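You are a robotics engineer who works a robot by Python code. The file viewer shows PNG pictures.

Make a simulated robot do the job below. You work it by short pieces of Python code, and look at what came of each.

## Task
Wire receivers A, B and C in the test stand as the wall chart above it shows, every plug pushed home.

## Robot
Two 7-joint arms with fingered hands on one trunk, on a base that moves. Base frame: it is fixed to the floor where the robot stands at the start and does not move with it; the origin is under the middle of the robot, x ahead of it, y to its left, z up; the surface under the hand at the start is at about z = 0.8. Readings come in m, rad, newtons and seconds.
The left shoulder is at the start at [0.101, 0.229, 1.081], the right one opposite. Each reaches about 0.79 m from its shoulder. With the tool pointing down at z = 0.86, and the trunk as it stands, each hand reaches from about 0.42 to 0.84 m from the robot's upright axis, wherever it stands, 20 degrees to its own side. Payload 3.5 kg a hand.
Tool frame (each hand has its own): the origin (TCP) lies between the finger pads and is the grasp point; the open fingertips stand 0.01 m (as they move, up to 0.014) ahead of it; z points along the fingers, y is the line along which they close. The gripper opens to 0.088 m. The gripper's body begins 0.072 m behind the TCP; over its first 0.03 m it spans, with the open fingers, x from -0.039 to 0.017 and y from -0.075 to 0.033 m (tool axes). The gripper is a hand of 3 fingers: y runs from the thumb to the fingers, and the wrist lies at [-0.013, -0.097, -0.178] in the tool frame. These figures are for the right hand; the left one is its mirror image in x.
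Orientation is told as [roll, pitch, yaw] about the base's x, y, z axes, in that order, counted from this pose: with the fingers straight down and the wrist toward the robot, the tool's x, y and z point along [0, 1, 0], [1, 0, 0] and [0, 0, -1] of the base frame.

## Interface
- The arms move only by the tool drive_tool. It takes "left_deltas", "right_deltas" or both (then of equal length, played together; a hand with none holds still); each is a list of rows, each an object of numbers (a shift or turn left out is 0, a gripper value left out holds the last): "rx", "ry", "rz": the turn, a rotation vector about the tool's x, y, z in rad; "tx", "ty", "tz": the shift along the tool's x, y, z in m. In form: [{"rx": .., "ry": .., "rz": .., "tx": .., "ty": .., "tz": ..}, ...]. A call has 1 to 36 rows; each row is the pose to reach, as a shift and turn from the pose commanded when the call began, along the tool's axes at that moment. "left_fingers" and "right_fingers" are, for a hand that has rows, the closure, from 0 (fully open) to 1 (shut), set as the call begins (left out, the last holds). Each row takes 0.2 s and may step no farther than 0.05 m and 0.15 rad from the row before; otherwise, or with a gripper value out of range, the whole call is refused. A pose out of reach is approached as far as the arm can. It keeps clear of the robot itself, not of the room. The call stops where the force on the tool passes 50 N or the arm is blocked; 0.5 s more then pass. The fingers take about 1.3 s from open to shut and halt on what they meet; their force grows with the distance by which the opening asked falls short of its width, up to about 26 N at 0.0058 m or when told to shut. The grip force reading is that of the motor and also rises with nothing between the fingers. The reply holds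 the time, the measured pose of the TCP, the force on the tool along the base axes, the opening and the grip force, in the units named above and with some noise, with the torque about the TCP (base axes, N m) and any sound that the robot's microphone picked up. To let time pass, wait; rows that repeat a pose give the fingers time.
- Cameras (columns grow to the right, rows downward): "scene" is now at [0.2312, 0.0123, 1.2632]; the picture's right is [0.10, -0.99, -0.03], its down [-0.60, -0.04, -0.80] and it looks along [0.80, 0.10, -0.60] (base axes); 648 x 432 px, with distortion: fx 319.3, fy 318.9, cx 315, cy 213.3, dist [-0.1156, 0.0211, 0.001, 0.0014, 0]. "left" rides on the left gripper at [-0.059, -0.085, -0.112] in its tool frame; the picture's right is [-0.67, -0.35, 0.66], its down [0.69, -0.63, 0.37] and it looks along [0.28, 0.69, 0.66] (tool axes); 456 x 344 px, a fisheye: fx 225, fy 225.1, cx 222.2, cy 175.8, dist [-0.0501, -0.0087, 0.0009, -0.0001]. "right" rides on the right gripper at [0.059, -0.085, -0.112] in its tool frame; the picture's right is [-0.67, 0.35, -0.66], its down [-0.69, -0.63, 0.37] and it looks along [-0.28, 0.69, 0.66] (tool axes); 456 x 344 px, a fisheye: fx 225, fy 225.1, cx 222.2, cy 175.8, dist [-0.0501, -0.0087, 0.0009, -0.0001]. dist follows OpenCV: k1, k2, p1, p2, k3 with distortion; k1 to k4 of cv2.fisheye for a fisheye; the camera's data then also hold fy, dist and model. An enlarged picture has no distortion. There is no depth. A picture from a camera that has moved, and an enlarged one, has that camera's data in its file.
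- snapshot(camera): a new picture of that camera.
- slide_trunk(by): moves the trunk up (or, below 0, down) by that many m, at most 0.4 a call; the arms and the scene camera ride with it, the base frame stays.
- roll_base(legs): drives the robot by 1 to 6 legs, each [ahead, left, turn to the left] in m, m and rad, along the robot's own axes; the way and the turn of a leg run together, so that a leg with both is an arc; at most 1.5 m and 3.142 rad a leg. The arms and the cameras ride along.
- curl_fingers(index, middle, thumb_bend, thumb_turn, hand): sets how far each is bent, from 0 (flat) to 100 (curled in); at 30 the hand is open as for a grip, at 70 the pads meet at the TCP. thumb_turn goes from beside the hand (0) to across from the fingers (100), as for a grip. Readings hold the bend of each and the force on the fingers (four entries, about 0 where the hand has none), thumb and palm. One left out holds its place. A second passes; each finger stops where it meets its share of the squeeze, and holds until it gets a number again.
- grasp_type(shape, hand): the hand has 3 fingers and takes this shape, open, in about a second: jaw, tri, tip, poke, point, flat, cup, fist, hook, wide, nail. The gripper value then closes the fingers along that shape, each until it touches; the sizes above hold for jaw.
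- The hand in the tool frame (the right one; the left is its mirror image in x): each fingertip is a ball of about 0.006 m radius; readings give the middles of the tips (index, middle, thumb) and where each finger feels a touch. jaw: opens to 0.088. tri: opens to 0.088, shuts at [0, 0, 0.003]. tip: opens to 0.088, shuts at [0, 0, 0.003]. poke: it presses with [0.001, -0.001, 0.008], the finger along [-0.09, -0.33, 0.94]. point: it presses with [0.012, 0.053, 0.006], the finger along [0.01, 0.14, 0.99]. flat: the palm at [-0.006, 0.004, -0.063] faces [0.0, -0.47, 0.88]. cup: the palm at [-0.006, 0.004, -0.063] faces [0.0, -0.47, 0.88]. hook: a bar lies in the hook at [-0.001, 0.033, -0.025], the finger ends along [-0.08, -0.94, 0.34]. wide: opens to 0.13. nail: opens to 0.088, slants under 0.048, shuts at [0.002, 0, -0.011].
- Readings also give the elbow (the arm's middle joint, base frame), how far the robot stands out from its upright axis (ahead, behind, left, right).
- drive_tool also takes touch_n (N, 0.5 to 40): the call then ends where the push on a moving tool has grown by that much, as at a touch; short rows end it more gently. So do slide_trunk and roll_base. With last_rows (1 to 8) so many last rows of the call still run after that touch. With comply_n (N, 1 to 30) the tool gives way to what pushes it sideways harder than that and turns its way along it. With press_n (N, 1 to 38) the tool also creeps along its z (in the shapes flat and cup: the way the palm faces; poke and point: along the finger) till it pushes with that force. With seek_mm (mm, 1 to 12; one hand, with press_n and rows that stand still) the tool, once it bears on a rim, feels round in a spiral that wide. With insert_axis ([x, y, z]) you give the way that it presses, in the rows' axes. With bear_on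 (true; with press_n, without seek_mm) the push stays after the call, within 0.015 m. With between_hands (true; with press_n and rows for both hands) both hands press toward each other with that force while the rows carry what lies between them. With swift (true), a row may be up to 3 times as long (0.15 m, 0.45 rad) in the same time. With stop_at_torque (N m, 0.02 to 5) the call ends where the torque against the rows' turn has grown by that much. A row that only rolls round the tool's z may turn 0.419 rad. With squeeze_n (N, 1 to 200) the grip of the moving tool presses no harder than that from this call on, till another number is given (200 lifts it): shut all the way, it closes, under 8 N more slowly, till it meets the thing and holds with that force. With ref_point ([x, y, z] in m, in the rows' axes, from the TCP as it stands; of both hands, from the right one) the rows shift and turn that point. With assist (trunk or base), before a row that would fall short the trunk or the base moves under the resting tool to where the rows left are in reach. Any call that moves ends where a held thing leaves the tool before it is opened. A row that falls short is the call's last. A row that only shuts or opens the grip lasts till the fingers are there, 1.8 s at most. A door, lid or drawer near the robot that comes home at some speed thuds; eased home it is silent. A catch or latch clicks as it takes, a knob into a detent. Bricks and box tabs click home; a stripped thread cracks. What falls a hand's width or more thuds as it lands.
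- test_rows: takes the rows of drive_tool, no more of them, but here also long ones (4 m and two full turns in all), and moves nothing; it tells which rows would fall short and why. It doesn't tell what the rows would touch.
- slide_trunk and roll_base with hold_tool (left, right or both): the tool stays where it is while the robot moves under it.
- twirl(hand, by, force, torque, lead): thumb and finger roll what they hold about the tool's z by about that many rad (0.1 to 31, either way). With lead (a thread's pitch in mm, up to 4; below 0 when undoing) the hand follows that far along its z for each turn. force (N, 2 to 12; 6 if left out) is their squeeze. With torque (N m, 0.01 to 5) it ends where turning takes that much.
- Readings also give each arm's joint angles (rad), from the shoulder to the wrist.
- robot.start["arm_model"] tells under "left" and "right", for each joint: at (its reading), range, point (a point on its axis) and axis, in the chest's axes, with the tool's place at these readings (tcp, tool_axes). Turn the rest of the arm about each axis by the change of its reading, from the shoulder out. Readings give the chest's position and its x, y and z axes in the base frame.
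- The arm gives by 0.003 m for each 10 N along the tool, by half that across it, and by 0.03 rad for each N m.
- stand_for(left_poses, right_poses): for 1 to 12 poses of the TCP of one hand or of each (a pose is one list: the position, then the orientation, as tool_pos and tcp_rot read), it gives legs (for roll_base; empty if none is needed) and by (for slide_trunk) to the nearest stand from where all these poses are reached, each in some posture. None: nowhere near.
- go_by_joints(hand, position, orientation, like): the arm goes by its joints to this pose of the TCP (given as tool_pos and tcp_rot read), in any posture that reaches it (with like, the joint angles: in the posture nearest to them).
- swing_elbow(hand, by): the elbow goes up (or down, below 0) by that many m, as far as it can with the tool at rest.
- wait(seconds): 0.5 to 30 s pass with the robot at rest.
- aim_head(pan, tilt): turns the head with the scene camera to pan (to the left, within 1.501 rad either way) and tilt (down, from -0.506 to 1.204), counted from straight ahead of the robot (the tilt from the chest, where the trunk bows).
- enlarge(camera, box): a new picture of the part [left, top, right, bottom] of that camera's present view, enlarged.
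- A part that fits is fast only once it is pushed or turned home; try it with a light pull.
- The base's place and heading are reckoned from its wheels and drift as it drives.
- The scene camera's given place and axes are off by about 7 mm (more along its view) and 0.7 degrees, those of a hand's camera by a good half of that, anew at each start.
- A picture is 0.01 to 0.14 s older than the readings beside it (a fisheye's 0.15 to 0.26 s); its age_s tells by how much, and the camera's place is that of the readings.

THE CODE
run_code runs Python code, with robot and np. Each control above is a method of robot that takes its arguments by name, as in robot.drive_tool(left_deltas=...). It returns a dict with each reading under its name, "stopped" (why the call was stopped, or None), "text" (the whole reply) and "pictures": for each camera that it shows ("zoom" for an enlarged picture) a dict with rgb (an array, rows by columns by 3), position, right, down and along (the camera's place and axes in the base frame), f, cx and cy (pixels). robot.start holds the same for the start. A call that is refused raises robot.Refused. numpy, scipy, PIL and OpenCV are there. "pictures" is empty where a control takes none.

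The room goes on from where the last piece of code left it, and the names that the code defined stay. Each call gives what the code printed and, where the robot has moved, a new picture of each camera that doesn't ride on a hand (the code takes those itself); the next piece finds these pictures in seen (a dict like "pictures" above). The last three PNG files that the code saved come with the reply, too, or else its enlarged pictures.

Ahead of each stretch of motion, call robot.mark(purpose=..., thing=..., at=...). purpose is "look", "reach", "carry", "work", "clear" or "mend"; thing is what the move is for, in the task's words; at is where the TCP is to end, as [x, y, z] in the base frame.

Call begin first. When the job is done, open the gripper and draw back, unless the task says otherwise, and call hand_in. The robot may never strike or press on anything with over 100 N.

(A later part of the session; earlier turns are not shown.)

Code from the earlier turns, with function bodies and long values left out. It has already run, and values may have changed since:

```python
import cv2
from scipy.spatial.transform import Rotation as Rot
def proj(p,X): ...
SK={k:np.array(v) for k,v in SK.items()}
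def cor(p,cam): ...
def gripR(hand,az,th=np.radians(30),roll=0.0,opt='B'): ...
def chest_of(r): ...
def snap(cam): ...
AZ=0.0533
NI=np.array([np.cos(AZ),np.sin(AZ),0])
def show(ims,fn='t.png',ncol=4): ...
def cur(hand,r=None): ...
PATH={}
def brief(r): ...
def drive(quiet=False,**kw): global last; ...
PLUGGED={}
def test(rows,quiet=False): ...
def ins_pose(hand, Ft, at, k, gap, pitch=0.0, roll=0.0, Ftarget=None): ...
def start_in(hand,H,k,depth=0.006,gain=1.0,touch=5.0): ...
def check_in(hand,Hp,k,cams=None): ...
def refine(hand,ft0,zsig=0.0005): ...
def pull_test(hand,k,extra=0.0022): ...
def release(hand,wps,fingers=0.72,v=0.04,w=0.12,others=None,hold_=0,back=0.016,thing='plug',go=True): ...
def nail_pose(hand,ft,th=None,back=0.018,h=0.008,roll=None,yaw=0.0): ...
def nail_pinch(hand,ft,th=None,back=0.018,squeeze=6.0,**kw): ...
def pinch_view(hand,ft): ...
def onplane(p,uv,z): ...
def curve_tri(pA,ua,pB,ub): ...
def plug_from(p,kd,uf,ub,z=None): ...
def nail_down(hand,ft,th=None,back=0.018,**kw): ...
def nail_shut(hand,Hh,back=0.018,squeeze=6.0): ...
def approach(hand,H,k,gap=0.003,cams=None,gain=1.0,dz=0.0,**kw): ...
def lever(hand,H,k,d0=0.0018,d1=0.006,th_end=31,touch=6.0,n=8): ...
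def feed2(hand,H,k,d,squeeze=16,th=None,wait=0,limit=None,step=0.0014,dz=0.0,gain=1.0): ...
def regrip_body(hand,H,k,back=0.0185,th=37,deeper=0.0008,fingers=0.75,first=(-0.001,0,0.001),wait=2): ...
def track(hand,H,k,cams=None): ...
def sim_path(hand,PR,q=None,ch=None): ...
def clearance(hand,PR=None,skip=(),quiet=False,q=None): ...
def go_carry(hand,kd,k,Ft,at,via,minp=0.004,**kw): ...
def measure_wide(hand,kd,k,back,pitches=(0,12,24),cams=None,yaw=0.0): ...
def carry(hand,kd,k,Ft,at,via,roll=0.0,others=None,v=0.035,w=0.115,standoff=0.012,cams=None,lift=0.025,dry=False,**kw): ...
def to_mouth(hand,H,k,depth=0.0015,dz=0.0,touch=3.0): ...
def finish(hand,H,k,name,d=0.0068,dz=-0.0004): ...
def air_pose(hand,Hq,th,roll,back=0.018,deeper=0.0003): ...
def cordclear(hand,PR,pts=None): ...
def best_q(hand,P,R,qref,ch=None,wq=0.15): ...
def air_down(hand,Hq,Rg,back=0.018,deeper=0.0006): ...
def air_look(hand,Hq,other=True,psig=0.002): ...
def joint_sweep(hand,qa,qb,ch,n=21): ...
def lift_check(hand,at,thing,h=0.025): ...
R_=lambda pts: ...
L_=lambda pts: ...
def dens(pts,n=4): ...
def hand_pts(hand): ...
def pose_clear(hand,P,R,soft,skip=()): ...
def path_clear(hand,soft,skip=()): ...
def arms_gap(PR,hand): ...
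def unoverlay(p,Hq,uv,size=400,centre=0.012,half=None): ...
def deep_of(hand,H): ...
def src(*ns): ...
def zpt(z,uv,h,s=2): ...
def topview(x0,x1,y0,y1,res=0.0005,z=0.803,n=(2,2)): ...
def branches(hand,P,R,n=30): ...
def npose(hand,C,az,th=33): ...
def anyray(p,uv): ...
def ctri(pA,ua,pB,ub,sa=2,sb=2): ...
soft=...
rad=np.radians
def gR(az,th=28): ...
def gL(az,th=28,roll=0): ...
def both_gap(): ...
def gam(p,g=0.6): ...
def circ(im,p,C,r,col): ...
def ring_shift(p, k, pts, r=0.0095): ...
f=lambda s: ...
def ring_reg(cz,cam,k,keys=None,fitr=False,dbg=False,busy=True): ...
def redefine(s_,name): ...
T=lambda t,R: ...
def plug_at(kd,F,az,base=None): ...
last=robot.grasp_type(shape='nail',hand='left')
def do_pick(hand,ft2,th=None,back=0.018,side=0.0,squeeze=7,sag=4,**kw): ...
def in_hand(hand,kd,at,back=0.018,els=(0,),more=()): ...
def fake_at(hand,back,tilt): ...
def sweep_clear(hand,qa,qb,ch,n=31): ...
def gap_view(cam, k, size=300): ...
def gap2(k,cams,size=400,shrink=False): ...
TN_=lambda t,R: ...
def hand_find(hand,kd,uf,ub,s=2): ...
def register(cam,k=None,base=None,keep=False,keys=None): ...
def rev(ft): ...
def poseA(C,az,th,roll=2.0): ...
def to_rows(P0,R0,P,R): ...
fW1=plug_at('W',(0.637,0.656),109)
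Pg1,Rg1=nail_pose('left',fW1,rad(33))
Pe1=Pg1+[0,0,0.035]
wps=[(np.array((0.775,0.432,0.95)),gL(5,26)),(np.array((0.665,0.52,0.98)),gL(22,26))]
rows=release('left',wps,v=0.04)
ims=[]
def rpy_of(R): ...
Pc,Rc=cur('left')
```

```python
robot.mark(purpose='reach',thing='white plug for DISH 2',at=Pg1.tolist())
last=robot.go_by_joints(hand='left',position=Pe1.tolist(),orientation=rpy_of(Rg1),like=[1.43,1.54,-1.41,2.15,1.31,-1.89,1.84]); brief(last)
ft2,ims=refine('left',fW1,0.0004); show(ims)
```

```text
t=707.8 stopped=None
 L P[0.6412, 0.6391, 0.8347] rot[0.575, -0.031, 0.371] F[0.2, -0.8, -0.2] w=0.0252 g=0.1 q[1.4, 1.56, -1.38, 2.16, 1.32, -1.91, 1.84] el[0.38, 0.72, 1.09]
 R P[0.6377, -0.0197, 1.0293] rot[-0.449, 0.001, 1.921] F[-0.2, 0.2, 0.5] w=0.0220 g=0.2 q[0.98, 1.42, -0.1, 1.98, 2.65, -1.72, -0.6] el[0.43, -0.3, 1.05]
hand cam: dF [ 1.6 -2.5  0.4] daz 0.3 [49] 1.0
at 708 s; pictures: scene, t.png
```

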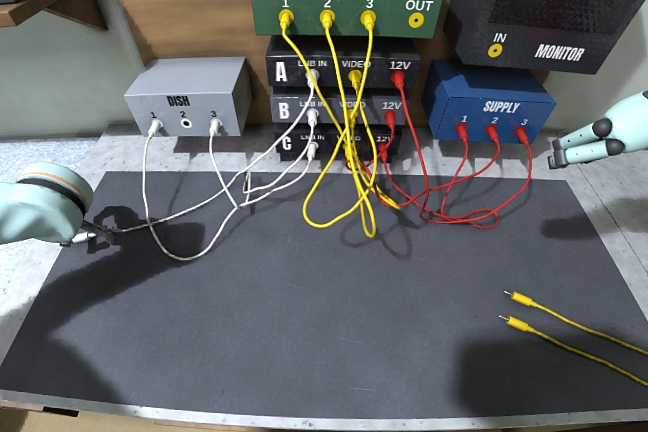

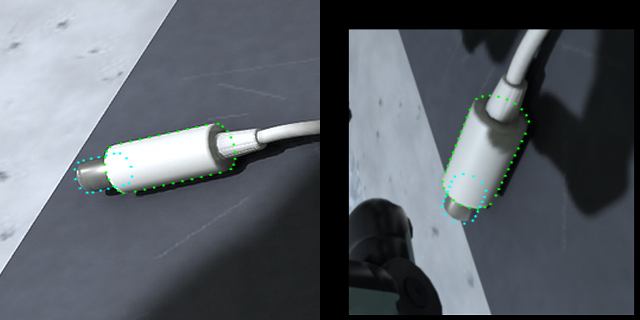

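```python
robot.mark(purpose='reach',thing='white plug for DISH 2',at=nail_pose('left',ft2,rad(33),0.017)[0].tolist())
FtL,atL,ims=do_pick('left',ft2,th=rad(33),back=0.017,squeeze=8,sag=6)
if FtL is not None:
    lift_check('left',atL,'white plug for DISH 2')
    Hh=in_hand('left','W',atL,0.017,els=(0,8,16)); ims+=Hh['ims']
show(ims)
```

```text
down touch z err -0.4 [0.0, 0.1, 0.1, 0.0, 2.4, 0.1] [None, None, [-0.0061, -0.0154, -0.0053]]
plug: back 13.3 left 1.4 daz 0.6 [32] 0.78 ez -0.4
shut None [ 1.3 -1.7 -0.6] [[-0.003, 0.0092, -0.0113], [0.0078, -0.0036, -0.0448], [-0.0021, -0.013, -0.0121]] [9.3, 0.0, 0.0, 0.0, 6.3, 0.0] [[-0.0034, 0.0048, -0.0083], None, [-0.0017, -0.0096, -0.0107]] centre z 0.8073
pinch 17.0 mm behind the shoulder, tilt 27
None [[-0.0027, 0.0093, -0.0095], [0.0068, -0.0027, -0.0469], [-0.0015, -0.0137, -0.0123]] [3.5, 0.0, 0.0, 0.1, 3.5, 0.1] [[-0.0027, 0.0051, -0.0095], None, [-0.0017, -0.0094, -0.0117]] [0.0, 8.0]
in hand: back 17.8 deep -0.8 az,el [122.8   6.5] tilt 25 [35] 0.97 [0.0, 8.0] [3.5, 0.0, 0.0, 0.1, 3.5, 0.1]
at 714 s; pictures: scene, t.png
```

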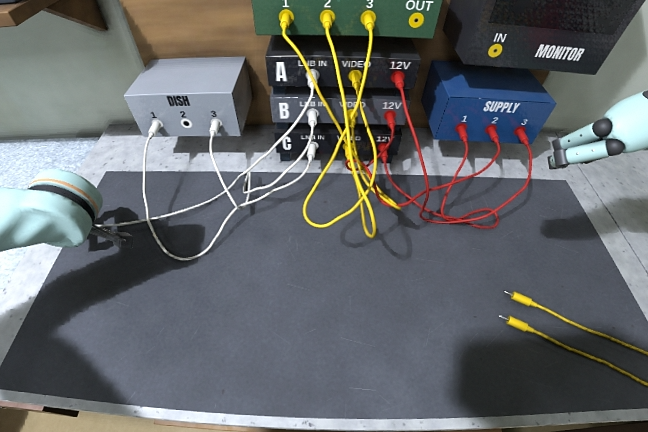

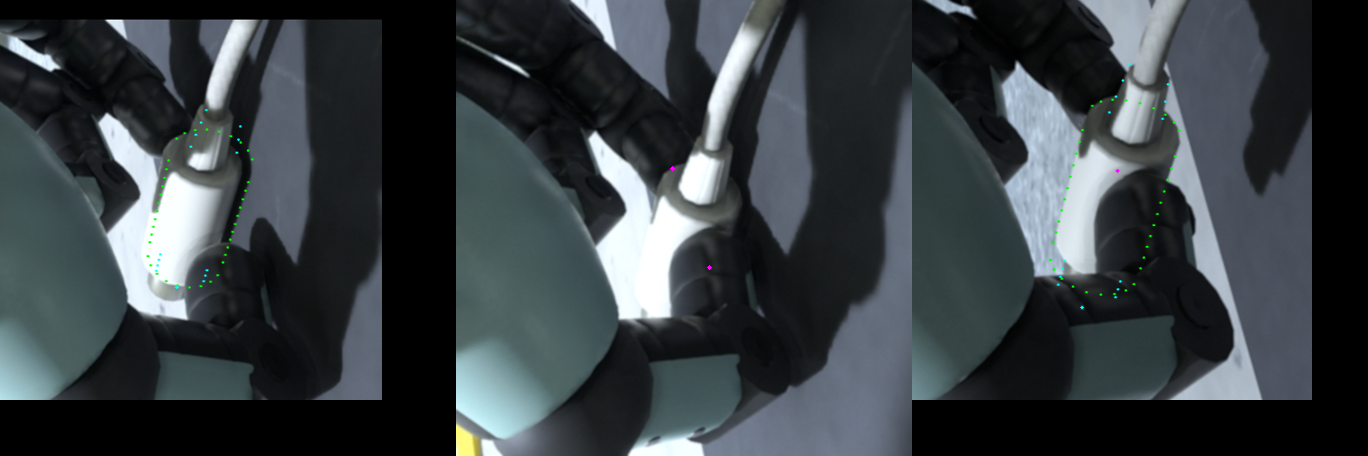

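```python
FtL,atL=fake_at('left',0.018,22)
via=[(np.array((0.648,0.615,0.875)),gL(98,31)),(np.array((0.675,0.56,0.93)),gL(62,28)),(np.array((0.725,0.497,0.942)),gL(22,24))]
kw=dict(lift=0,v=0.024,w=0.12,pre=(-NI*0.022+[0,0,0.012]))
carry('left','W','D2',FtL,atL,via,dry=True,**kw); c=clearance('left'); print(path_clear('left',{k:soft[k] for k in ('W2',)}),len(PATH['left'][0]))
print(np.round(soft['W2'][::max(1,len(soft['W2'])//12)],3))
```

```text
{'left_deltas': 22} every row is in reach
left clear {'table': (0.036, 0, 8), 'panel': (0.03, 19, 3), 'plug': (0.009, 19, (8, 'D1'))} ik err 0.0 q end [ 1.44  1.17 -1.01  1.32  2.35 -1.23 -1.01]
{'panel': 28, 'mat': 32, 'plug': 5, 'W2': 9} 20
[[0.798 0.532 0.901]
 [0.779 0.531 0.893]
 [0.76  0.53  0.885]
 [0.73  0.515 0.865]
 [0.7   0.5   0.845]
 [0.668 0.473 0.825]
 [0.635 0.445 0.805]
 [0.624 0.422 0.804]
 [0.612 0.4   0.803]
 [0.631 0.375 0.803]
 [0.65  0.35  0.803]
 [0.675 0.328 0.808]
 [0.7   0.305 0.812]
 [0.735 0.286 0.826]
 [0.77  0.268 0.84 ]
 [0.792 0.26  0.845]
 [0.814 0.253 0.85 ]]
at 714 s; pictures: scene
```

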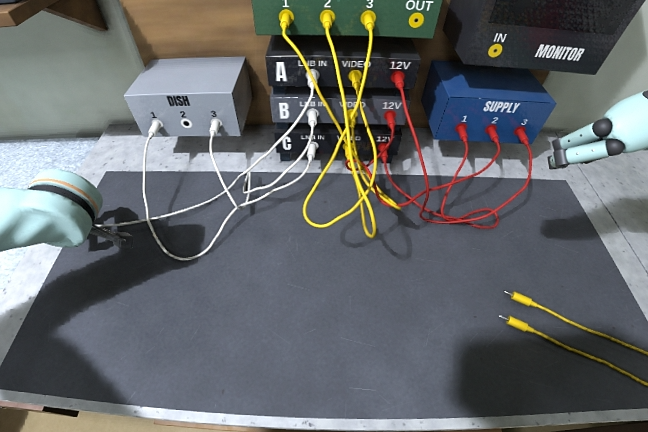

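```python
HP,r=hand_pts('left')
for tilt in (14,24):
  for roll in (-12,-8,-4,0,4,8,12):
    Ft_,at_=fake_at('left',0.018,tilt); out=[]
    for so in (0.021,0.0):
        P,R=ins_pose('left',Ft_,at_,'D2',so,roll=rad(roll)); X=P+HP@R.T
        for k in ('D1','D3'):
            s=np.clip((SK[k]-X)@NI,0,0.05); rr=np.where(s<0.027,0.007,0.004)
            d=np.linalg.norm(SK[k]-NI*s[:,None]-X,axis=1)-r-rr; j=np.argmin(d); out.append('%s %.0f %s'%(k,d[j]*1e3,np.round(HP[j]*1e3).astype(int).tolist()))
    print(tilt,roll,out)
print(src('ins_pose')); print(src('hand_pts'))
```

```text
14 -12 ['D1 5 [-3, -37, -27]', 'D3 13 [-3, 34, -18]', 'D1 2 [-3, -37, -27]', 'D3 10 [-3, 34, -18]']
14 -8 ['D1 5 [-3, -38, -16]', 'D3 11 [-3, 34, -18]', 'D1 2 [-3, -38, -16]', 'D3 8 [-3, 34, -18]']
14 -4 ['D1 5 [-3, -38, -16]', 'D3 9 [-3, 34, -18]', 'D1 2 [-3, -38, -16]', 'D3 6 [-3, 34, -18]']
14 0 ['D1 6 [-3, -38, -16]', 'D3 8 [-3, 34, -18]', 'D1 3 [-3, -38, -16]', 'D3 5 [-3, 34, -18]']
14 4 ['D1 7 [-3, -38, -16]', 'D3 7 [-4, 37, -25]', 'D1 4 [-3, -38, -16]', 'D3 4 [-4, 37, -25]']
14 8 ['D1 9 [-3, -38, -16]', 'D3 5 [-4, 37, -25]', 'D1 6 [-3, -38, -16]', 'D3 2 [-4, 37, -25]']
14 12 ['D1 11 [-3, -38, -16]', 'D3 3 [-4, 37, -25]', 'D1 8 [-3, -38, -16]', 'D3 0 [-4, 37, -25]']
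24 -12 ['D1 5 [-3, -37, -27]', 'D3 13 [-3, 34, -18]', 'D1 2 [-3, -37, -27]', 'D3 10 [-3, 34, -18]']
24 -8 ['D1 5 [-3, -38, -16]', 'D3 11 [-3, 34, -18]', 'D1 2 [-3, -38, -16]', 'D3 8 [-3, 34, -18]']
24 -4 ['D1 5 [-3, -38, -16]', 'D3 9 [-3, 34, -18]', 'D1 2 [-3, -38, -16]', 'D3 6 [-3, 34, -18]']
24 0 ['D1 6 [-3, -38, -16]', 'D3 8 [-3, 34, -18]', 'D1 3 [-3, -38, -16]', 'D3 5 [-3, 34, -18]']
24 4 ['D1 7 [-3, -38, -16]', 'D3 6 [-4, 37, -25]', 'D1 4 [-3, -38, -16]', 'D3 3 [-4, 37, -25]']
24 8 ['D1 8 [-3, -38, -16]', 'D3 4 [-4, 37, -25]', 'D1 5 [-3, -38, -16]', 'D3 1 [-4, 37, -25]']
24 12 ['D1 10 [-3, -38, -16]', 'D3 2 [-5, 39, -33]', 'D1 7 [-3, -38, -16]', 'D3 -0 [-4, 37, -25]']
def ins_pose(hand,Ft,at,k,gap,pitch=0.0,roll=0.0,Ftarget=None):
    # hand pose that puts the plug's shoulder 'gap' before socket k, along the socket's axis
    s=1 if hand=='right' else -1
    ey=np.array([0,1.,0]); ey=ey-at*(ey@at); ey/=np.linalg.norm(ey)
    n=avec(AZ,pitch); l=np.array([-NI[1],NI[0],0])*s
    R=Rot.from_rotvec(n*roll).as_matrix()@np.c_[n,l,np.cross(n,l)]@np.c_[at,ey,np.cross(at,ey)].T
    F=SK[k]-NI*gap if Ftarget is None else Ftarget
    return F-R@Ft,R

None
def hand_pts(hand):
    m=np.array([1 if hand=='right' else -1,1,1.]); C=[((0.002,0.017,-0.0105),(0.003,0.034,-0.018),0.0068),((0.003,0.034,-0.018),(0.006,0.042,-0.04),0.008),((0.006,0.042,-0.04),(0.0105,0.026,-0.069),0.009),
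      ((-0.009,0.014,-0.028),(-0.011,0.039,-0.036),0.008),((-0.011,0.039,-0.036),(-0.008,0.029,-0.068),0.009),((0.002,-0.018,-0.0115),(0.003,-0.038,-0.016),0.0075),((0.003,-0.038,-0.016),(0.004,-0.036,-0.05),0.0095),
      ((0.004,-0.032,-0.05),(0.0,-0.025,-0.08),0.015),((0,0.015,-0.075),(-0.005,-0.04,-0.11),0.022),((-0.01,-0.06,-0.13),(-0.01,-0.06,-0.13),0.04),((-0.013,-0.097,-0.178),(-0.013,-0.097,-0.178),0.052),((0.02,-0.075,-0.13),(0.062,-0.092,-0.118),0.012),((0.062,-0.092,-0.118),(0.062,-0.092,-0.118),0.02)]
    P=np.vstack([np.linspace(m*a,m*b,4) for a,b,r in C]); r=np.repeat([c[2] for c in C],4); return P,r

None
at 714 s; pictures: none, as the robot has not moved
```

```python
CAMSEL=['left','scene']; kw['roll']=rad(2); H=go_carry('left','W','D2',FtL,atL,via,**kw)
```

```text
{'left_deltas': 22} every row is in reach
left clear {'table': (0.036, 0, 8), 'panel': (0.03, 19, 3), 'plug': (0.01, 19, (8, 'D1'))} ik err 0.0 q end [ 1.46  1.17 -1.03  1.33  2.33 -1.24 -0.99]
t=718.8 stopped=None
 L P[0.8037, 0.4749, 0.8901] rot[0.386, 0.038, -1.516] F[-0.2, 0.0, 0.0] w=0.0074 g=3.5 q[1.51, 1.2, -1.11, 1.37, 2.35, -1.2, -1.0] el[0.47, 0.66, 1.06]
 R P[0.6378, -0.0198, 1.0292] rot[-0.449, 0.001, 1.921] F[0.0, 0.1, 0.4] w=0.0220 g=0.1 q[0.99, 1.42, -0.09, 1.99, 2.65, -1.72, -0.6] el[0.43, -0.3, 1.05]
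 left_mean force: [0.11, -0.2, -0.37] | left_touch: [[-0.0028, 0.005, -0.0106], -, [-0.0024, -0.0089, -0.0113]] | right_mean force: [-0.04, -0.14, -0.09] | left joints allow a turn about the tool's z of: [3.316, -0.698]
[[-0.003, 0.0083, -0.01], [0.0077, -0.0031, -0.0453], [-0.0021, -0.0141, -0.0102]] [4.3, 0.0, 0.1, 0.0, 4.5, 0.0]
shoulder [-20.99  -0.96  -0.86] tip [-11.99  -1.05  -0.98] yaw,pitch [-0.6 -0.8] [34, 32] 0.97 sd [0.13 0.05 0.05] [0.2 0.2]
  back 18.6 depth angles [-11.0, -10.0]
at 719 s; pictures: scene, t.png
```

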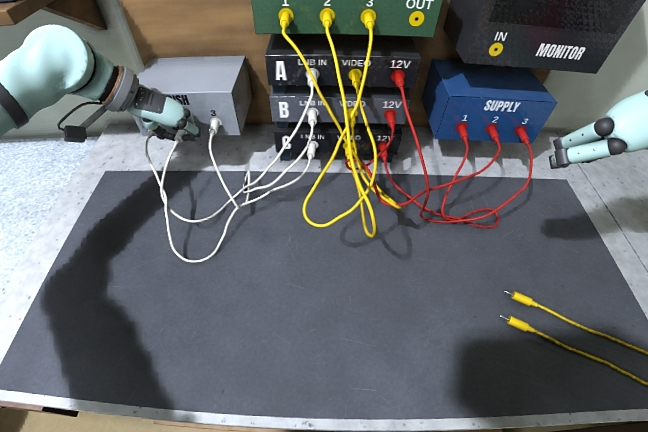

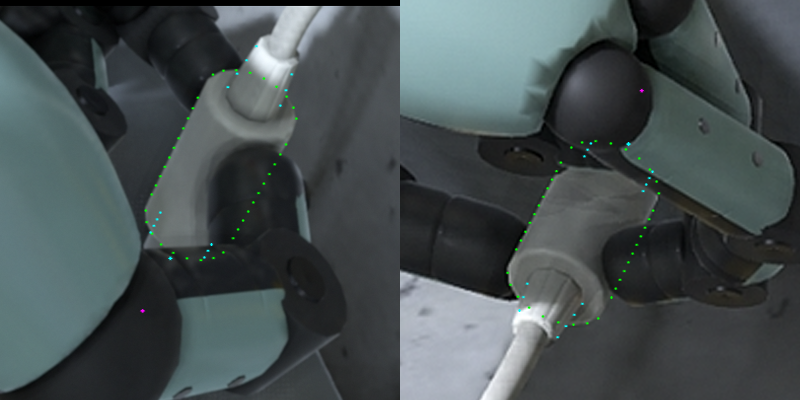

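```python
H=approach('left',H,'D2',gap=0.003,gain=0.8)
show(H['ims'])
```

```text
approach err [-1.3  0.8  1.3] None [ 1.51  1.18 -1.1   1.32  2.35 -1.2  -1.01] [4.3, 0.0, 0.1, 0.0, 4.4, 0.0]
shoulder [-11.62   0.95   0.3 ] tip [-2.62  0.93  0.27] yaw,pitch [-0.1 -0.2] [30, 31] 1.0 sd [0.13 0.05 0.06] [0.2 0.2]
  back 20.3 depth angles [2.0, -12.0]
at 720 s; pictures: scene, t.png
```

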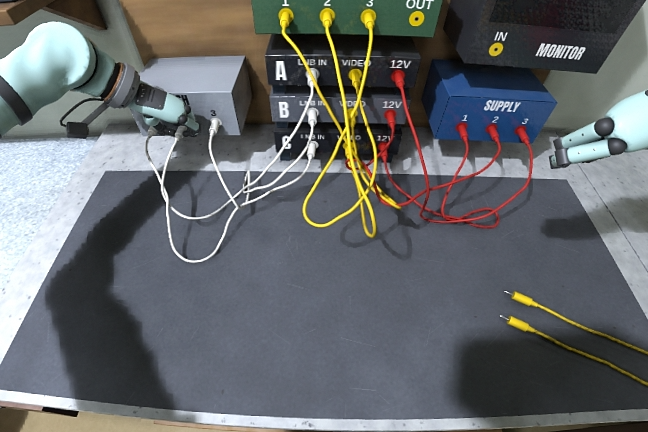

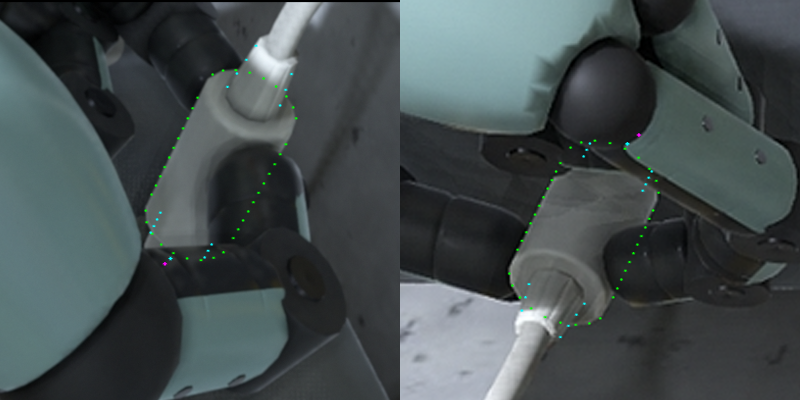

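```python
Hp=start_in('left',H,'D2',depth=0.005,gain=0.8)
H=check_in('left',Hp,'D2'); show(H['ims'])
```

```text
start_in moved [ 8.3 -0.7  0.4] wanted [ 7.6 -0.8 -0.3] TOUCH F [-2.2  0.5 -0.5] [8.3, 0.1, 0.0, 0.0, 8.0, 0.0] None
shoulder [-6.21 -0.02  0.11] tip [2.79 0.02 0.1 ] yaw,pitch [ 0.2 -0.1] [36, 31] 0.99 sd [0.13 0.05 0.05] [0.2 0.2]
at 722 s; pictures: scene, t.png
```

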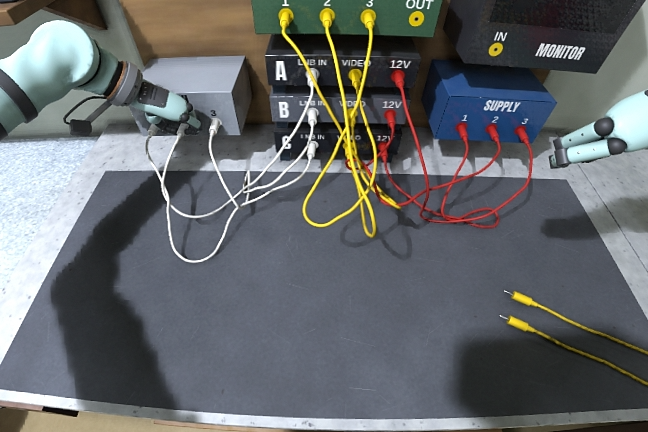

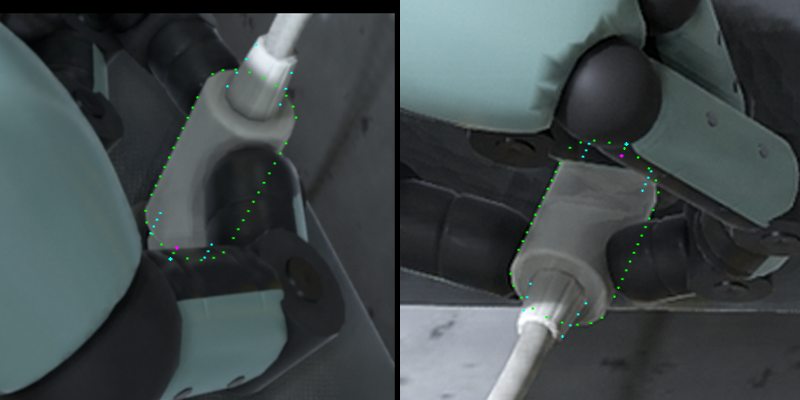

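```python
H=feed2('left',H,'D2',0.005,squeeze=17,th=26,wait=1,dz=-0.0005); show(H['ims'])
```

```text
feed: lat [ 0.1 -0.1] moved [ 2.7 -0.6 -3.1] None F [-10.4  -0.9  -2. ] [18.2, 0.1, 0.1, 0.1, 16.2, 0.0]  None
shoulder [-4.26  0.07  0.07] tip [4.74 0.21 0.19] yaw,pitch [0.9 0.8] [34, 32] 1.0 sd [0.13 0.05 0.05] [0.2 0.2]
  pinch 16.6 behind shoulder; depth angles [9.0, 30.0]
at 724 s; pictures: scene, t.png
```

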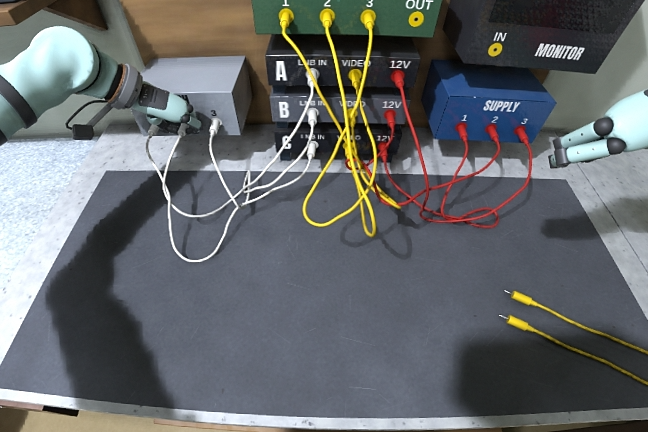

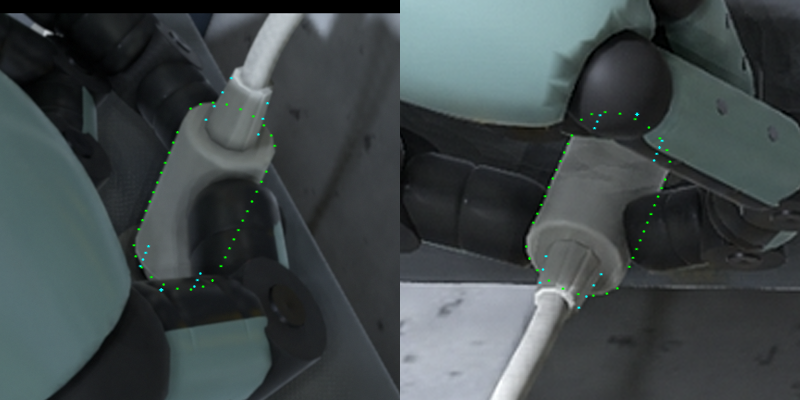

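```python
H=finish('left',H,'D2','W1b',d=0.0075,dz=-0.0006); print(PLUGGED.get('D2'))
```

```text
feed: lat [0.2 0.1] moved [ 5.  -0.1 -0. ] None F [-16.8  -2.2  -2.8] [26.8, 0.0, 0.0, 0.1, 23.5, 0.0] SNAP snap
shoulder [0.22 0.03 0.09] tip [9.22 0.13 0.19] yaw,pitch [0.6 0.6] [33, 34] 1.0 sd [0.14 0.05 0.05] [0.2 0.2]
  pinch 16.1 behind shoulder; depth angles [25.0, 22.0]
pull: pre 4.0 cmd 7.8 moved [-2.8  0.9  0.1] F [1.4 2.4 2.5] [21.7, 0.0, 0.0, 0.1, 24.5, 0.0] None
shoulder [-0.02  0.05 -0.2 ] tip [8.96 0.24 0.3 ] yaw,pitch [1.2 3.2] [37, 30] 0.97 sd [0.13 0.06 0.06] [0.2 0.2]
  pinch 17.8 behind shoulder; depth angles [-18.0, 4.0]
W1b
at 727 s; pictures: scene, t.png
```

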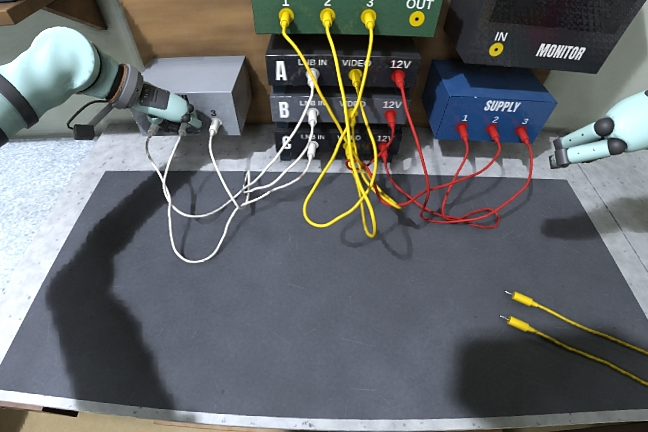

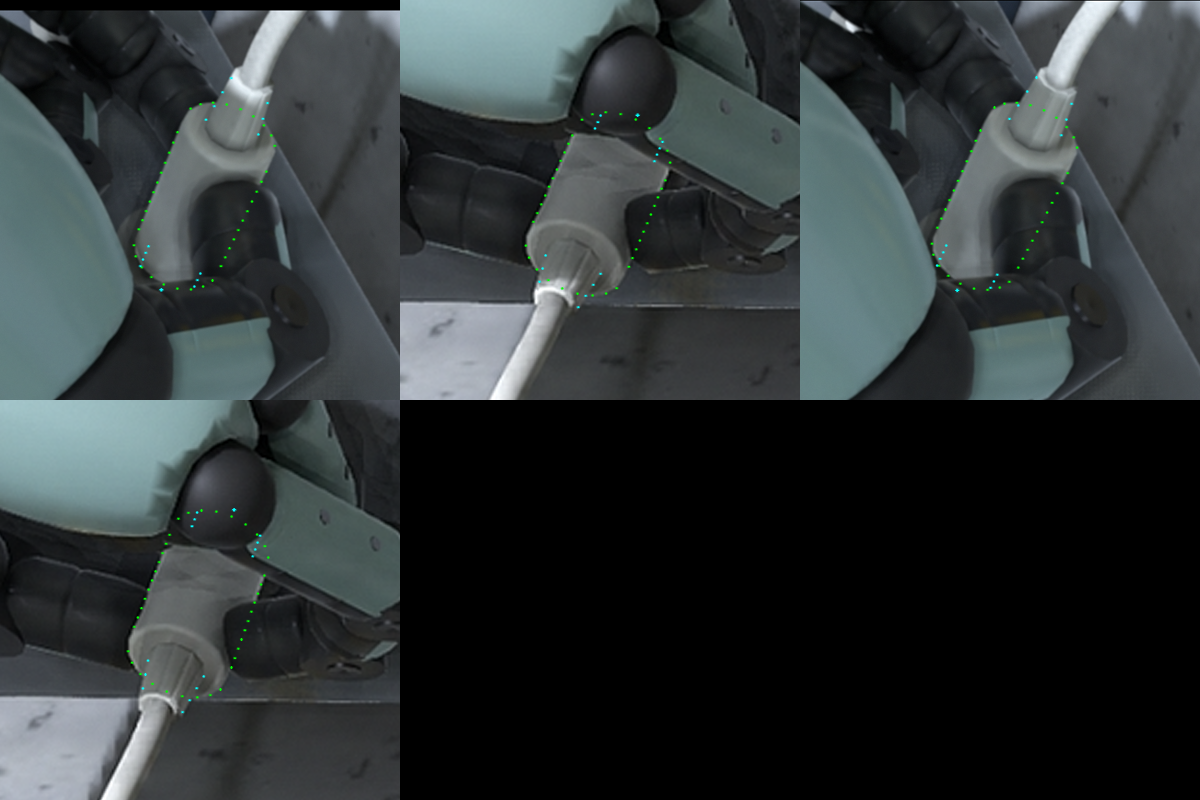

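```python
z=robot.enlarge(camera='scene',box=[220,50,400,250])['pictures']['zoom']; vl=snap('left'); vr=snap('right')
from PIL import Image
Image.fromarray(np.ascontiguousarray(z['rgb']).astype(np.uint8)).resize((z['rgb'].shape[1]*2,z['rgb'].shape[0]*2),Image.BICUBIC).save('a.png')
Image.fromarray(np.hstack([vl['rgb'],vr['rgb']]).astype(np.uint8)).resize((456*4,344*2),Image.BICUBIC).save('b.png')
print({k:np.round(SK[k],4).tolist() for k in SK}); print(z['rgb'].shape)
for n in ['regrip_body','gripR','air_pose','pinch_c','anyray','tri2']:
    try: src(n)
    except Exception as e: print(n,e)
```

```text
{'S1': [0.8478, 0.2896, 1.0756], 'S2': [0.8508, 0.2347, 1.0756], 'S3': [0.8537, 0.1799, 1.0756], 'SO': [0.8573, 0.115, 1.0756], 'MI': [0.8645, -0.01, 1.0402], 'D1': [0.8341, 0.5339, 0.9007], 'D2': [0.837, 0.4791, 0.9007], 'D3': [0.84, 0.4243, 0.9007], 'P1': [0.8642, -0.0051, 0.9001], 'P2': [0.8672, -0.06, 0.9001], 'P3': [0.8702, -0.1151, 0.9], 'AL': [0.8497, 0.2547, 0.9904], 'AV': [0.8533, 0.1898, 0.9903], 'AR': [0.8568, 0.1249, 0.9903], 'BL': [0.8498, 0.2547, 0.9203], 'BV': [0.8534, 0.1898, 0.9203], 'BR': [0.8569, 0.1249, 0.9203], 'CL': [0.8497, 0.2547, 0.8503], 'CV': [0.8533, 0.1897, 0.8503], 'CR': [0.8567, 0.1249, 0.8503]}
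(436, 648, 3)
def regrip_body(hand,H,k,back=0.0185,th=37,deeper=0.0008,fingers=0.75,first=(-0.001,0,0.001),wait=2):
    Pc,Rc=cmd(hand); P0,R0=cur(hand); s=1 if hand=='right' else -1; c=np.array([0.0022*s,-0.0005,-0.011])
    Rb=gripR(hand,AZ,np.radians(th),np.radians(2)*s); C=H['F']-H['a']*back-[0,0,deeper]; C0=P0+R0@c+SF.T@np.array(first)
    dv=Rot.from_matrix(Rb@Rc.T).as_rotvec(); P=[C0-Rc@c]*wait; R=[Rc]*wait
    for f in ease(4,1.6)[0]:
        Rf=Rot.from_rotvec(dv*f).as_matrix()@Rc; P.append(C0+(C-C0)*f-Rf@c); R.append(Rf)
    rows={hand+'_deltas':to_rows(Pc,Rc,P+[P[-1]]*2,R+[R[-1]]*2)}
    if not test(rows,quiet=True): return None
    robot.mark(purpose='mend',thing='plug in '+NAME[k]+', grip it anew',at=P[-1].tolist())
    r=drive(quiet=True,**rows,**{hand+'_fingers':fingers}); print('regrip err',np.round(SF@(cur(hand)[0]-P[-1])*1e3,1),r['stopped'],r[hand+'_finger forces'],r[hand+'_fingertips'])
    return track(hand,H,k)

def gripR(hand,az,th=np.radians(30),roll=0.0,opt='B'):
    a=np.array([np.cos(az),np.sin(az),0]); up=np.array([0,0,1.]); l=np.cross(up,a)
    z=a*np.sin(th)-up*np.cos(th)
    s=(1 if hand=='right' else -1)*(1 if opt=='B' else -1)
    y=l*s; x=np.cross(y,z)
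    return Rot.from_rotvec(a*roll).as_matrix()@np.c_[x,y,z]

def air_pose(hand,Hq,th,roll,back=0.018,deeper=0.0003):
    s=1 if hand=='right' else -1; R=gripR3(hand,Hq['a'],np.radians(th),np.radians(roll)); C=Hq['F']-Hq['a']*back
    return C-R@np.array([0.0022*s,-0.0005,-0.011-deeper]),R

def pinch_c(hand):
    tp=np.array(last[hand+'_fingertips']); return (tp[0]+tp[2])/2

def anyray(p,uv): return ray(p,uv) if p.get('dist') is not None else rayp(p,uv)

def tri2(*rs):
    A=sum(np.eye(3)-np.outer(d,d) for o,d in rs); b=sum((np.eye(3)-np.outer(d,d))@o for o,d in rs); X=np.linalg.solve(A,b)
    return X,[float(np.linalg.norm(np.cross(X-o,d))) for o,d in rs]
at 727 s; pictures: a.png, b.png
```

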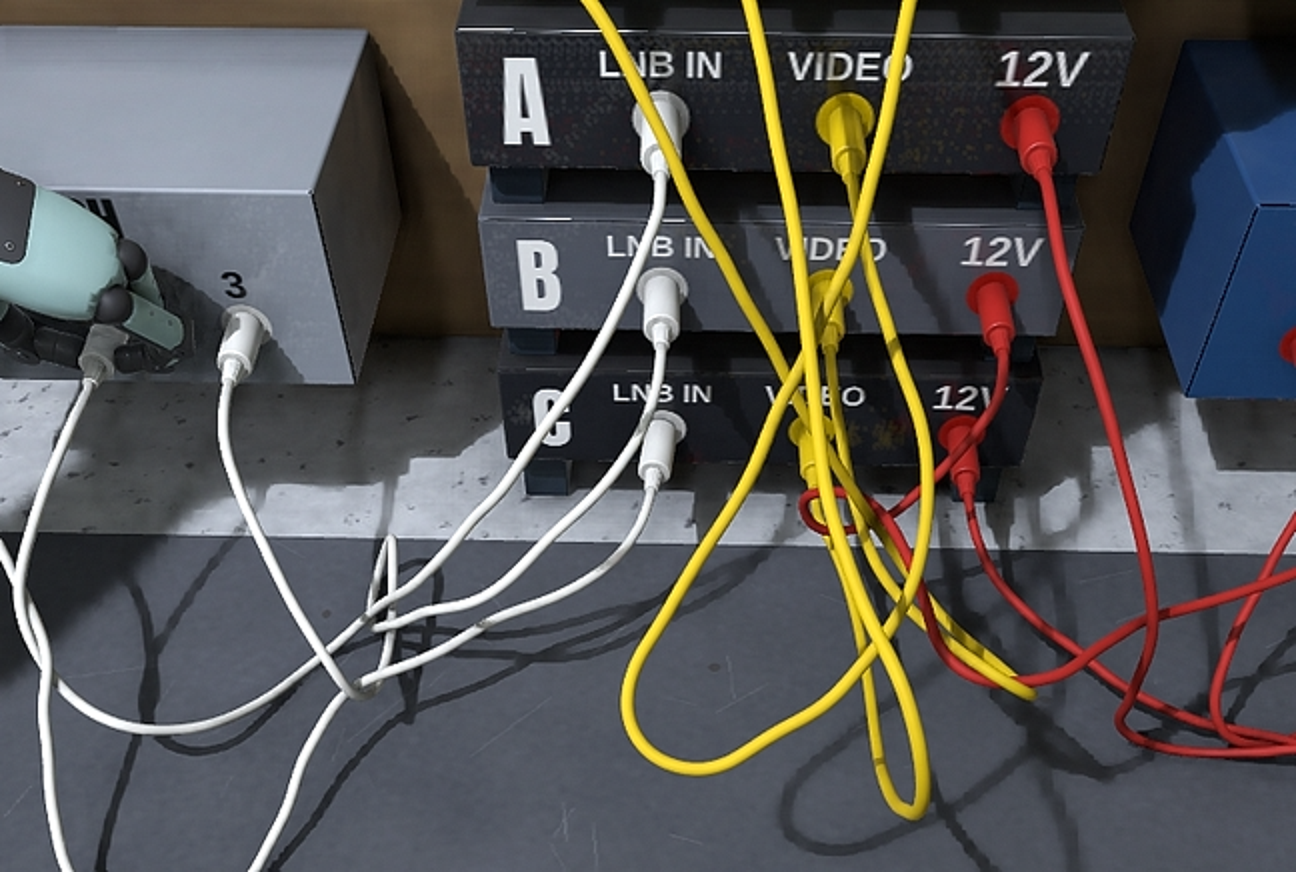

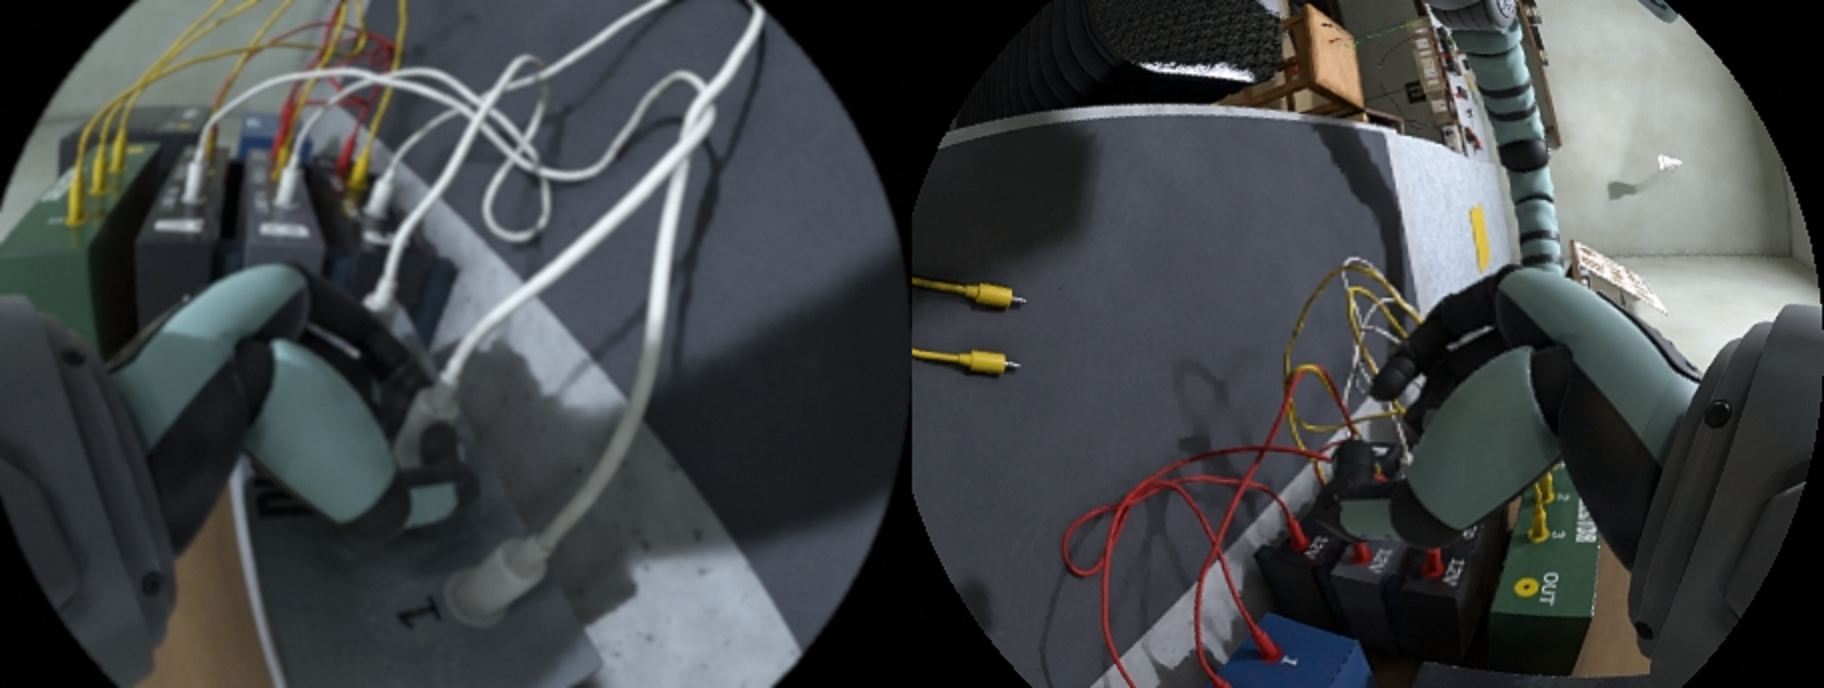

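```python
zc=cor(z,'scene'); lc=cor(vl,'left')
A1=[(660,175),(655,215),(635,275),(600,345),(560,410),(515,475),(470,525),(425,575),(375,610),(330,650),(270,695),(200,725),(130,728),(80,705)]
B1=[(203,150),(208,125),(235,100),(280,80),(330,72),(380,77),(430,95),(470,120),(510,150),(545,175),(580,177),(615,150),(640,110),(665,82),(690,78),(705,95)]
A3=[(661,345),(657,385),(640,430),(610,475),(570,520),(530,555),(490,595),(440,610),(400,620),(375,628)]
B3=[(292,165),(300,135),(320,105),(355,85),(400,72),(440,75),(475,100),(505,128),(535,155),(545,190)]
A2=[(653,487),(645,520),(615,560),(570,588),(520,610),(480,630),(430,660),(380,680),(340,700),(310,745),(290,800)]
B2=[(385,175),(400,148),(430,122),(470,105),(520,82),(570,55),(620,20),(660,0)]
A4=[(228,385),(225,430),(245,500),(280,575),(320,650),(355,695)]
B4=[(390,270),(402,238),(435,190),(465,135),(495,90),(525,60)]
CW={}
for n,A,B in (('W1',A1,B1),('W3',A3,B3),('W2',A2,B2),('W3d',A4,B4)):
    CW[n]=ctri(zc,A,lc,B); print(n); print(np.round(CW[n],3))
im=np.ascontiguousarray(cv2.resize(z['rgb'].astype(np.uint8),None,fx=2,fy=2,interpolation=cv2.INTER_CUBIC))
for n,S in soft.items():
    for u in proj(zc,S): cv2.circle(im,(int(u[0]*2),int(u[1]*2)),3,(0,255,255),-1)
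    u=proj(zc,S)[len(S)//2]; cv2.putText(im,n,(int(u[0]*2)+5,int(u[1]*2)),0,0.6,(0,255,0),2)
Image.fromarray(im).save('a.png')
```

```text
W1
[[0.813 0.251 0.99  0.   ]
 [0.795 0.252 0.987 0.   ]
 [0.778 0.257 0.974 0.   ]
 [0.765 0.268 0.956 0.   ]
 [0.754 0.281 0.937 0.   ]
 [0.745 0.298 0.914 0.   ]
 [0.743 0.316 0.89  0.   ]
 [0.748 0.338 0.857 0.   ]
 [0.759 0.367 0.823 0.   ]
 [0.752 0.388 0.804 0.   ]
 [0.722 0.405 0.808 0.   ]
 [0.696 0.423 0.82  0.   ]
 [0.685 0.443 0.83  0.   ]
 [0.689 0.461 0.838 0.001]]
W3
[[0.811 0.251 0.923 0.   ]
 [0.791 0.251 0.919 0.   ]
 [0.773 0.256 0.913 0.   ]
 [0.76  0.266 0.903 0.   ]
 [0.747 0.28  0.891 0.   ]
 [0.738 0.294 0.881 0.   ]
 [0.732 0.31  0.865 0.   ]
 [0.739 0.332 0.847 0.   ]
 [0.749 0.353 0.828 0.   ]
 [0.753 0.366 0.819 0.001]]
W2
[[0.81  0.255 0.852 0.   ]
 [0.794 0.257 0.848 0.   ]
 [0.775 0.268 0.843 0.   ]
 [0.761 0.284 0.84  0.   ]
 [0.749 0.303 0.838 0.   ]
 [0.739 0.318 0.837 0.   ]
 [0.725 0.336 0.833 0.   ]
 [0.713 0.353 0.834 0.   ]
 [0.702 0.366 0.833 0.   ]
 [0.685 0.375 0.827 0.   ]
 [0.664 0.379 0.819 0.   ]]
W3d
[[0.8   0.42  0.902 0.   ]
 [0.78  0.416 0.897 0.   ]
 [0.754 0.404 0.885 0.   ]
 [0.73  0.388 0.871 0.   ]
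 [0.71  0.371 0.853 0.   ]
 [0.703 0.357 0.841 0.004]]
at 727 s; pictures: a.png
```

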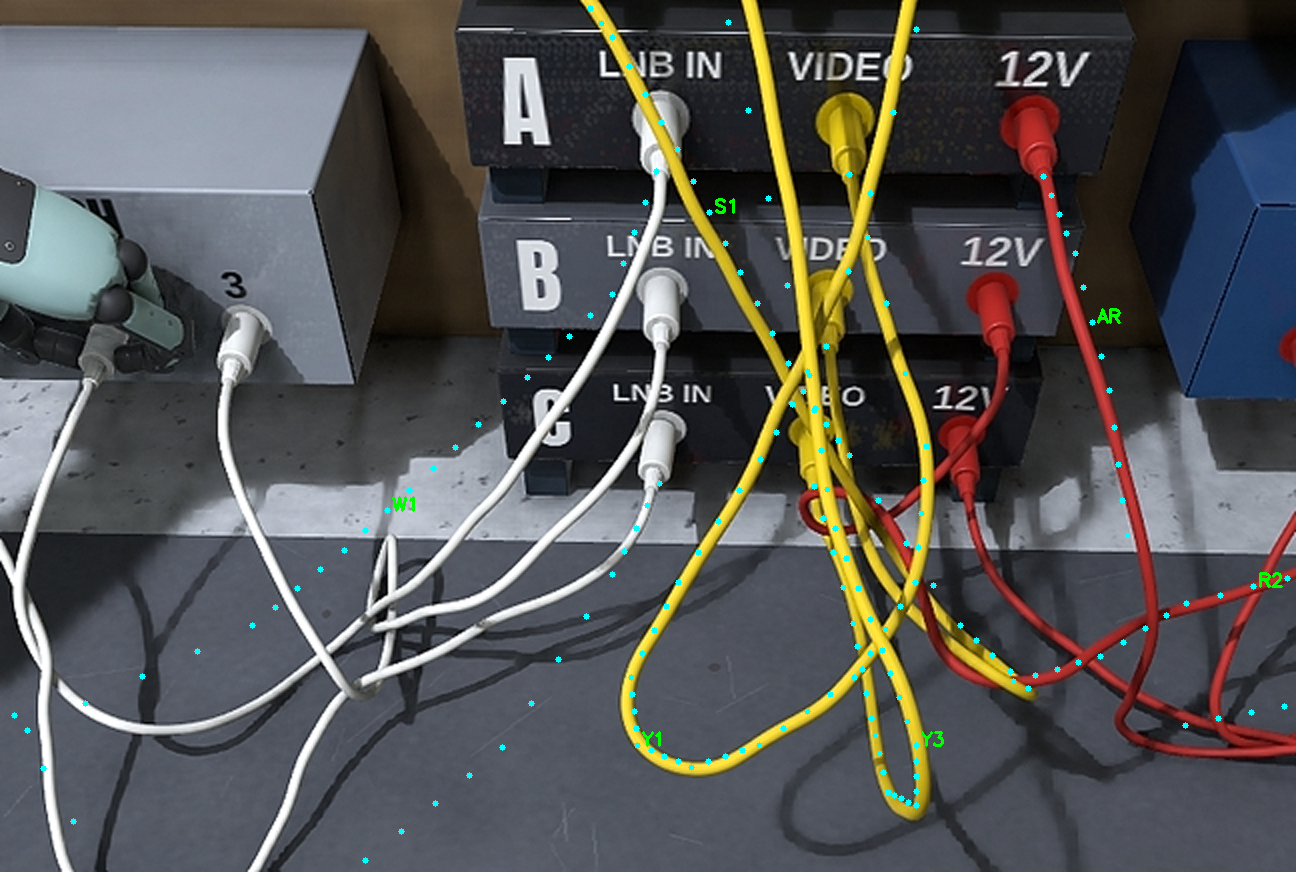

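```python
def dens(S,step=0.006):
    S=np.array(S)[:,:3]; d=np.r_[0,np.cumsum(np.linalg.norm(np.diff(S,axis=0),axis=1))]; s=np.linspace(0,d[-1],int(d[-1]/step)+2)
    return np.stack([np.interp(s,d,S[:,i]) for i in range(3)],1)
soft['W1']=dens(np.vstack([CW['W1'][:,:3],[[0.70,0.48,0.85],[0.74,0.485,0.88],[0.80,0.477,0.90]]]))
soft['W3']=dens(np.vstack([CW['W3'][:,:3],[[0.775,0.37,0.805],[0.79,0.36,0.803],[0.77,0.35,0.805],[0.72,0.345,0.83]],CW['W3d'][::-1,:3]]))
soft['W2']=dens(np.vstack([CW['W2'][:,:3],[[0.625,0.41,0.805],[0.62,0.44,0.805],[0.66,0.475,0.83],[0.72,0.50,0.87],[0.797,0.532,0.90]]]))
for n in ('S1','Y1','Y3','R1','R2','AR'): soft[n]=dens(soft[n])
def cl_pose(th,roll,opt,back=0.017,hand='left',k='CL',out=0.0015):
    s=1 if hand=='right' else -1; R=gripR(hand,AZ,rad(th),rad(roll),opt); C=SK[k]-NI*(back+out)
    return C-R@np.array([0.0022*s,-0.0005,-0.011]),R
res=[]
for opt in 'BA':
    for th in range(10,85,5):
        for roll in range(-120,91,10):
            P,R=cl_pose(th,roll,opt); c=pose_clear('left',P,R,{k:v for k,v in soft.items() if k!='W2'},skip=('CL',))
            hard=min(c['panel'],c['mat'],c['plug']); sf=min(v for k,v in c.items() if k not in('panel','mat','plug'))
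            res.append((min(hard,sf+0.004),opt,th,roll,{k:round(v*1e3) for k,v in c.items() if v<0.02}))
res.sort(key=lambda t:-t[0])
for opt in 'BA':
    for x in [x for x in res if x[1]==opt][:8]: print(round(x[0]*1e3,1),x[1:])
```

```text
0.6 ('B', 80, 40, {'panel': 11, 'mat': 15, 'plug': 12, 'W1': -3, 'Y1': -2, 'Y3': 16, 'W3': -3})
-0.7 ('B', 75, 40, {'panel': 11, 'mat': 17, 'plug': 10, 'W1': -3, 'Y1': -5, 'Y3': 14, 'W3': -2})
-2.8 ('B', 70, 40, {'panel': 11, 'mat': 19, 'plug': 8, 'W1': -4, 'Y1': -7, 'Y3': 12, 'W3': -1})
-3.2 ('B', 65, 40, {'panel': 11, 'plug': 7, 'S1': 19, 'W1': -5, 'Y1': -7, 'Y3': 11, 'W3': 1})
-3.4 ('B', 60, 40, {'panel': 11, 'plug': 6, 'S1': 11, 'W1': -6, 'Y1': -7, 'Y3': 6, 'W3': 2})
-3.6 ('B', 45, -20, {'panel': 11, 'plug': 5, 'W1': -8, 'W3': -7})
-3.8 ('B', 55, 40, {'panel': 11, 'plug': 3, 'S1': -2, 'W1': -8, 'Y1': -7, 'Y3': -4, 'W3': 3})
-3.8 ('B', 80, 30, {'panel': 11, 'plug': 8, 'W1': -7, 'Y1': 10, 'Y3': 12, 'W3': -8})
0.4 ('A', 30, -80, {'panel': 0, 'mat': 4, 'plug': 17, 'W1': -3})
-1.2 ('A', 30, -90, {'panel': 0, 'mat': -1, 'plug': 17, 'W1': -3, 'W3': 16})
-1.8 ('A', 80, -110, {'panel': 11, 'mat': -2, 'W1': 0, 'Y1': -6, 'W3': -5})
-2.8 ('A', 30, -70, {'panel': 0, 'mat': 9, 'plug': 14, 'W1': -7})
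-4.1 ('A', 75, -100, {'panel': 11, 'mat': -3, 'plug': 19, 'W1': -2, 'Y1': -5, 'W3': -8})
-4.8 ('A', 80, -120, {'panel': 11, 'mat': 0, 'W1': -2, 'Y1': 6, 'W3': -9})
-5.3 ('A', 30, -100, {'panel': 0, 'mat': -5, 'plug': 12, 'W1': -6, 'W3': -9})
-6.4 ('A', 35, -90, {'panel': 11, 'mat': -1, 'plug': 17, 'W1': -10, 'W3': 13})
at 727 s; pictures: none, as the robot has not moved
```

```python
def crop(cam,k,size=300,half=0.022,centre=0.011,gain=1.0):
    cz=ring_reg(register(cam,k),cam,k,keys=[k]); b=cz(SK[k],raw=True); L=np.linalg.norm(SK[k]-np.array(b['position']))
    p=cz(SK[k]-NI*centre,max(0.03*b['f']/L,40 if cam=='scene' else 28))
    u=proj(p,np.array([SK[k]-NI*centre]))[0]; h=half*p['f']/L; s=size/(2*h)
    M=np.float32([[s,0,-(u[0]-h)*s],[0,s,-(u[1]-h)*s]])
    im=cv2.warpAffine(np.clip(p['rgb']*float(gain),0,255).astype(np.uint8),M,(size,size),flags=cv2.INTER_CUBIC)
    cv2.putText(im,k,(4,18),0,0.6,(0,255,255),2); return im
ims=[]
for k in ['AR','BR','CR','P1','P2','P3','AV','BV','CV','S1','S2','S3']:
    try: ims.append(crop('scene',k,size=330,gain=1.15))
    except Exception as e: print(k,e)
show(ims,ncol=3)
```

```text
at 727 s; pictures: t.png
```

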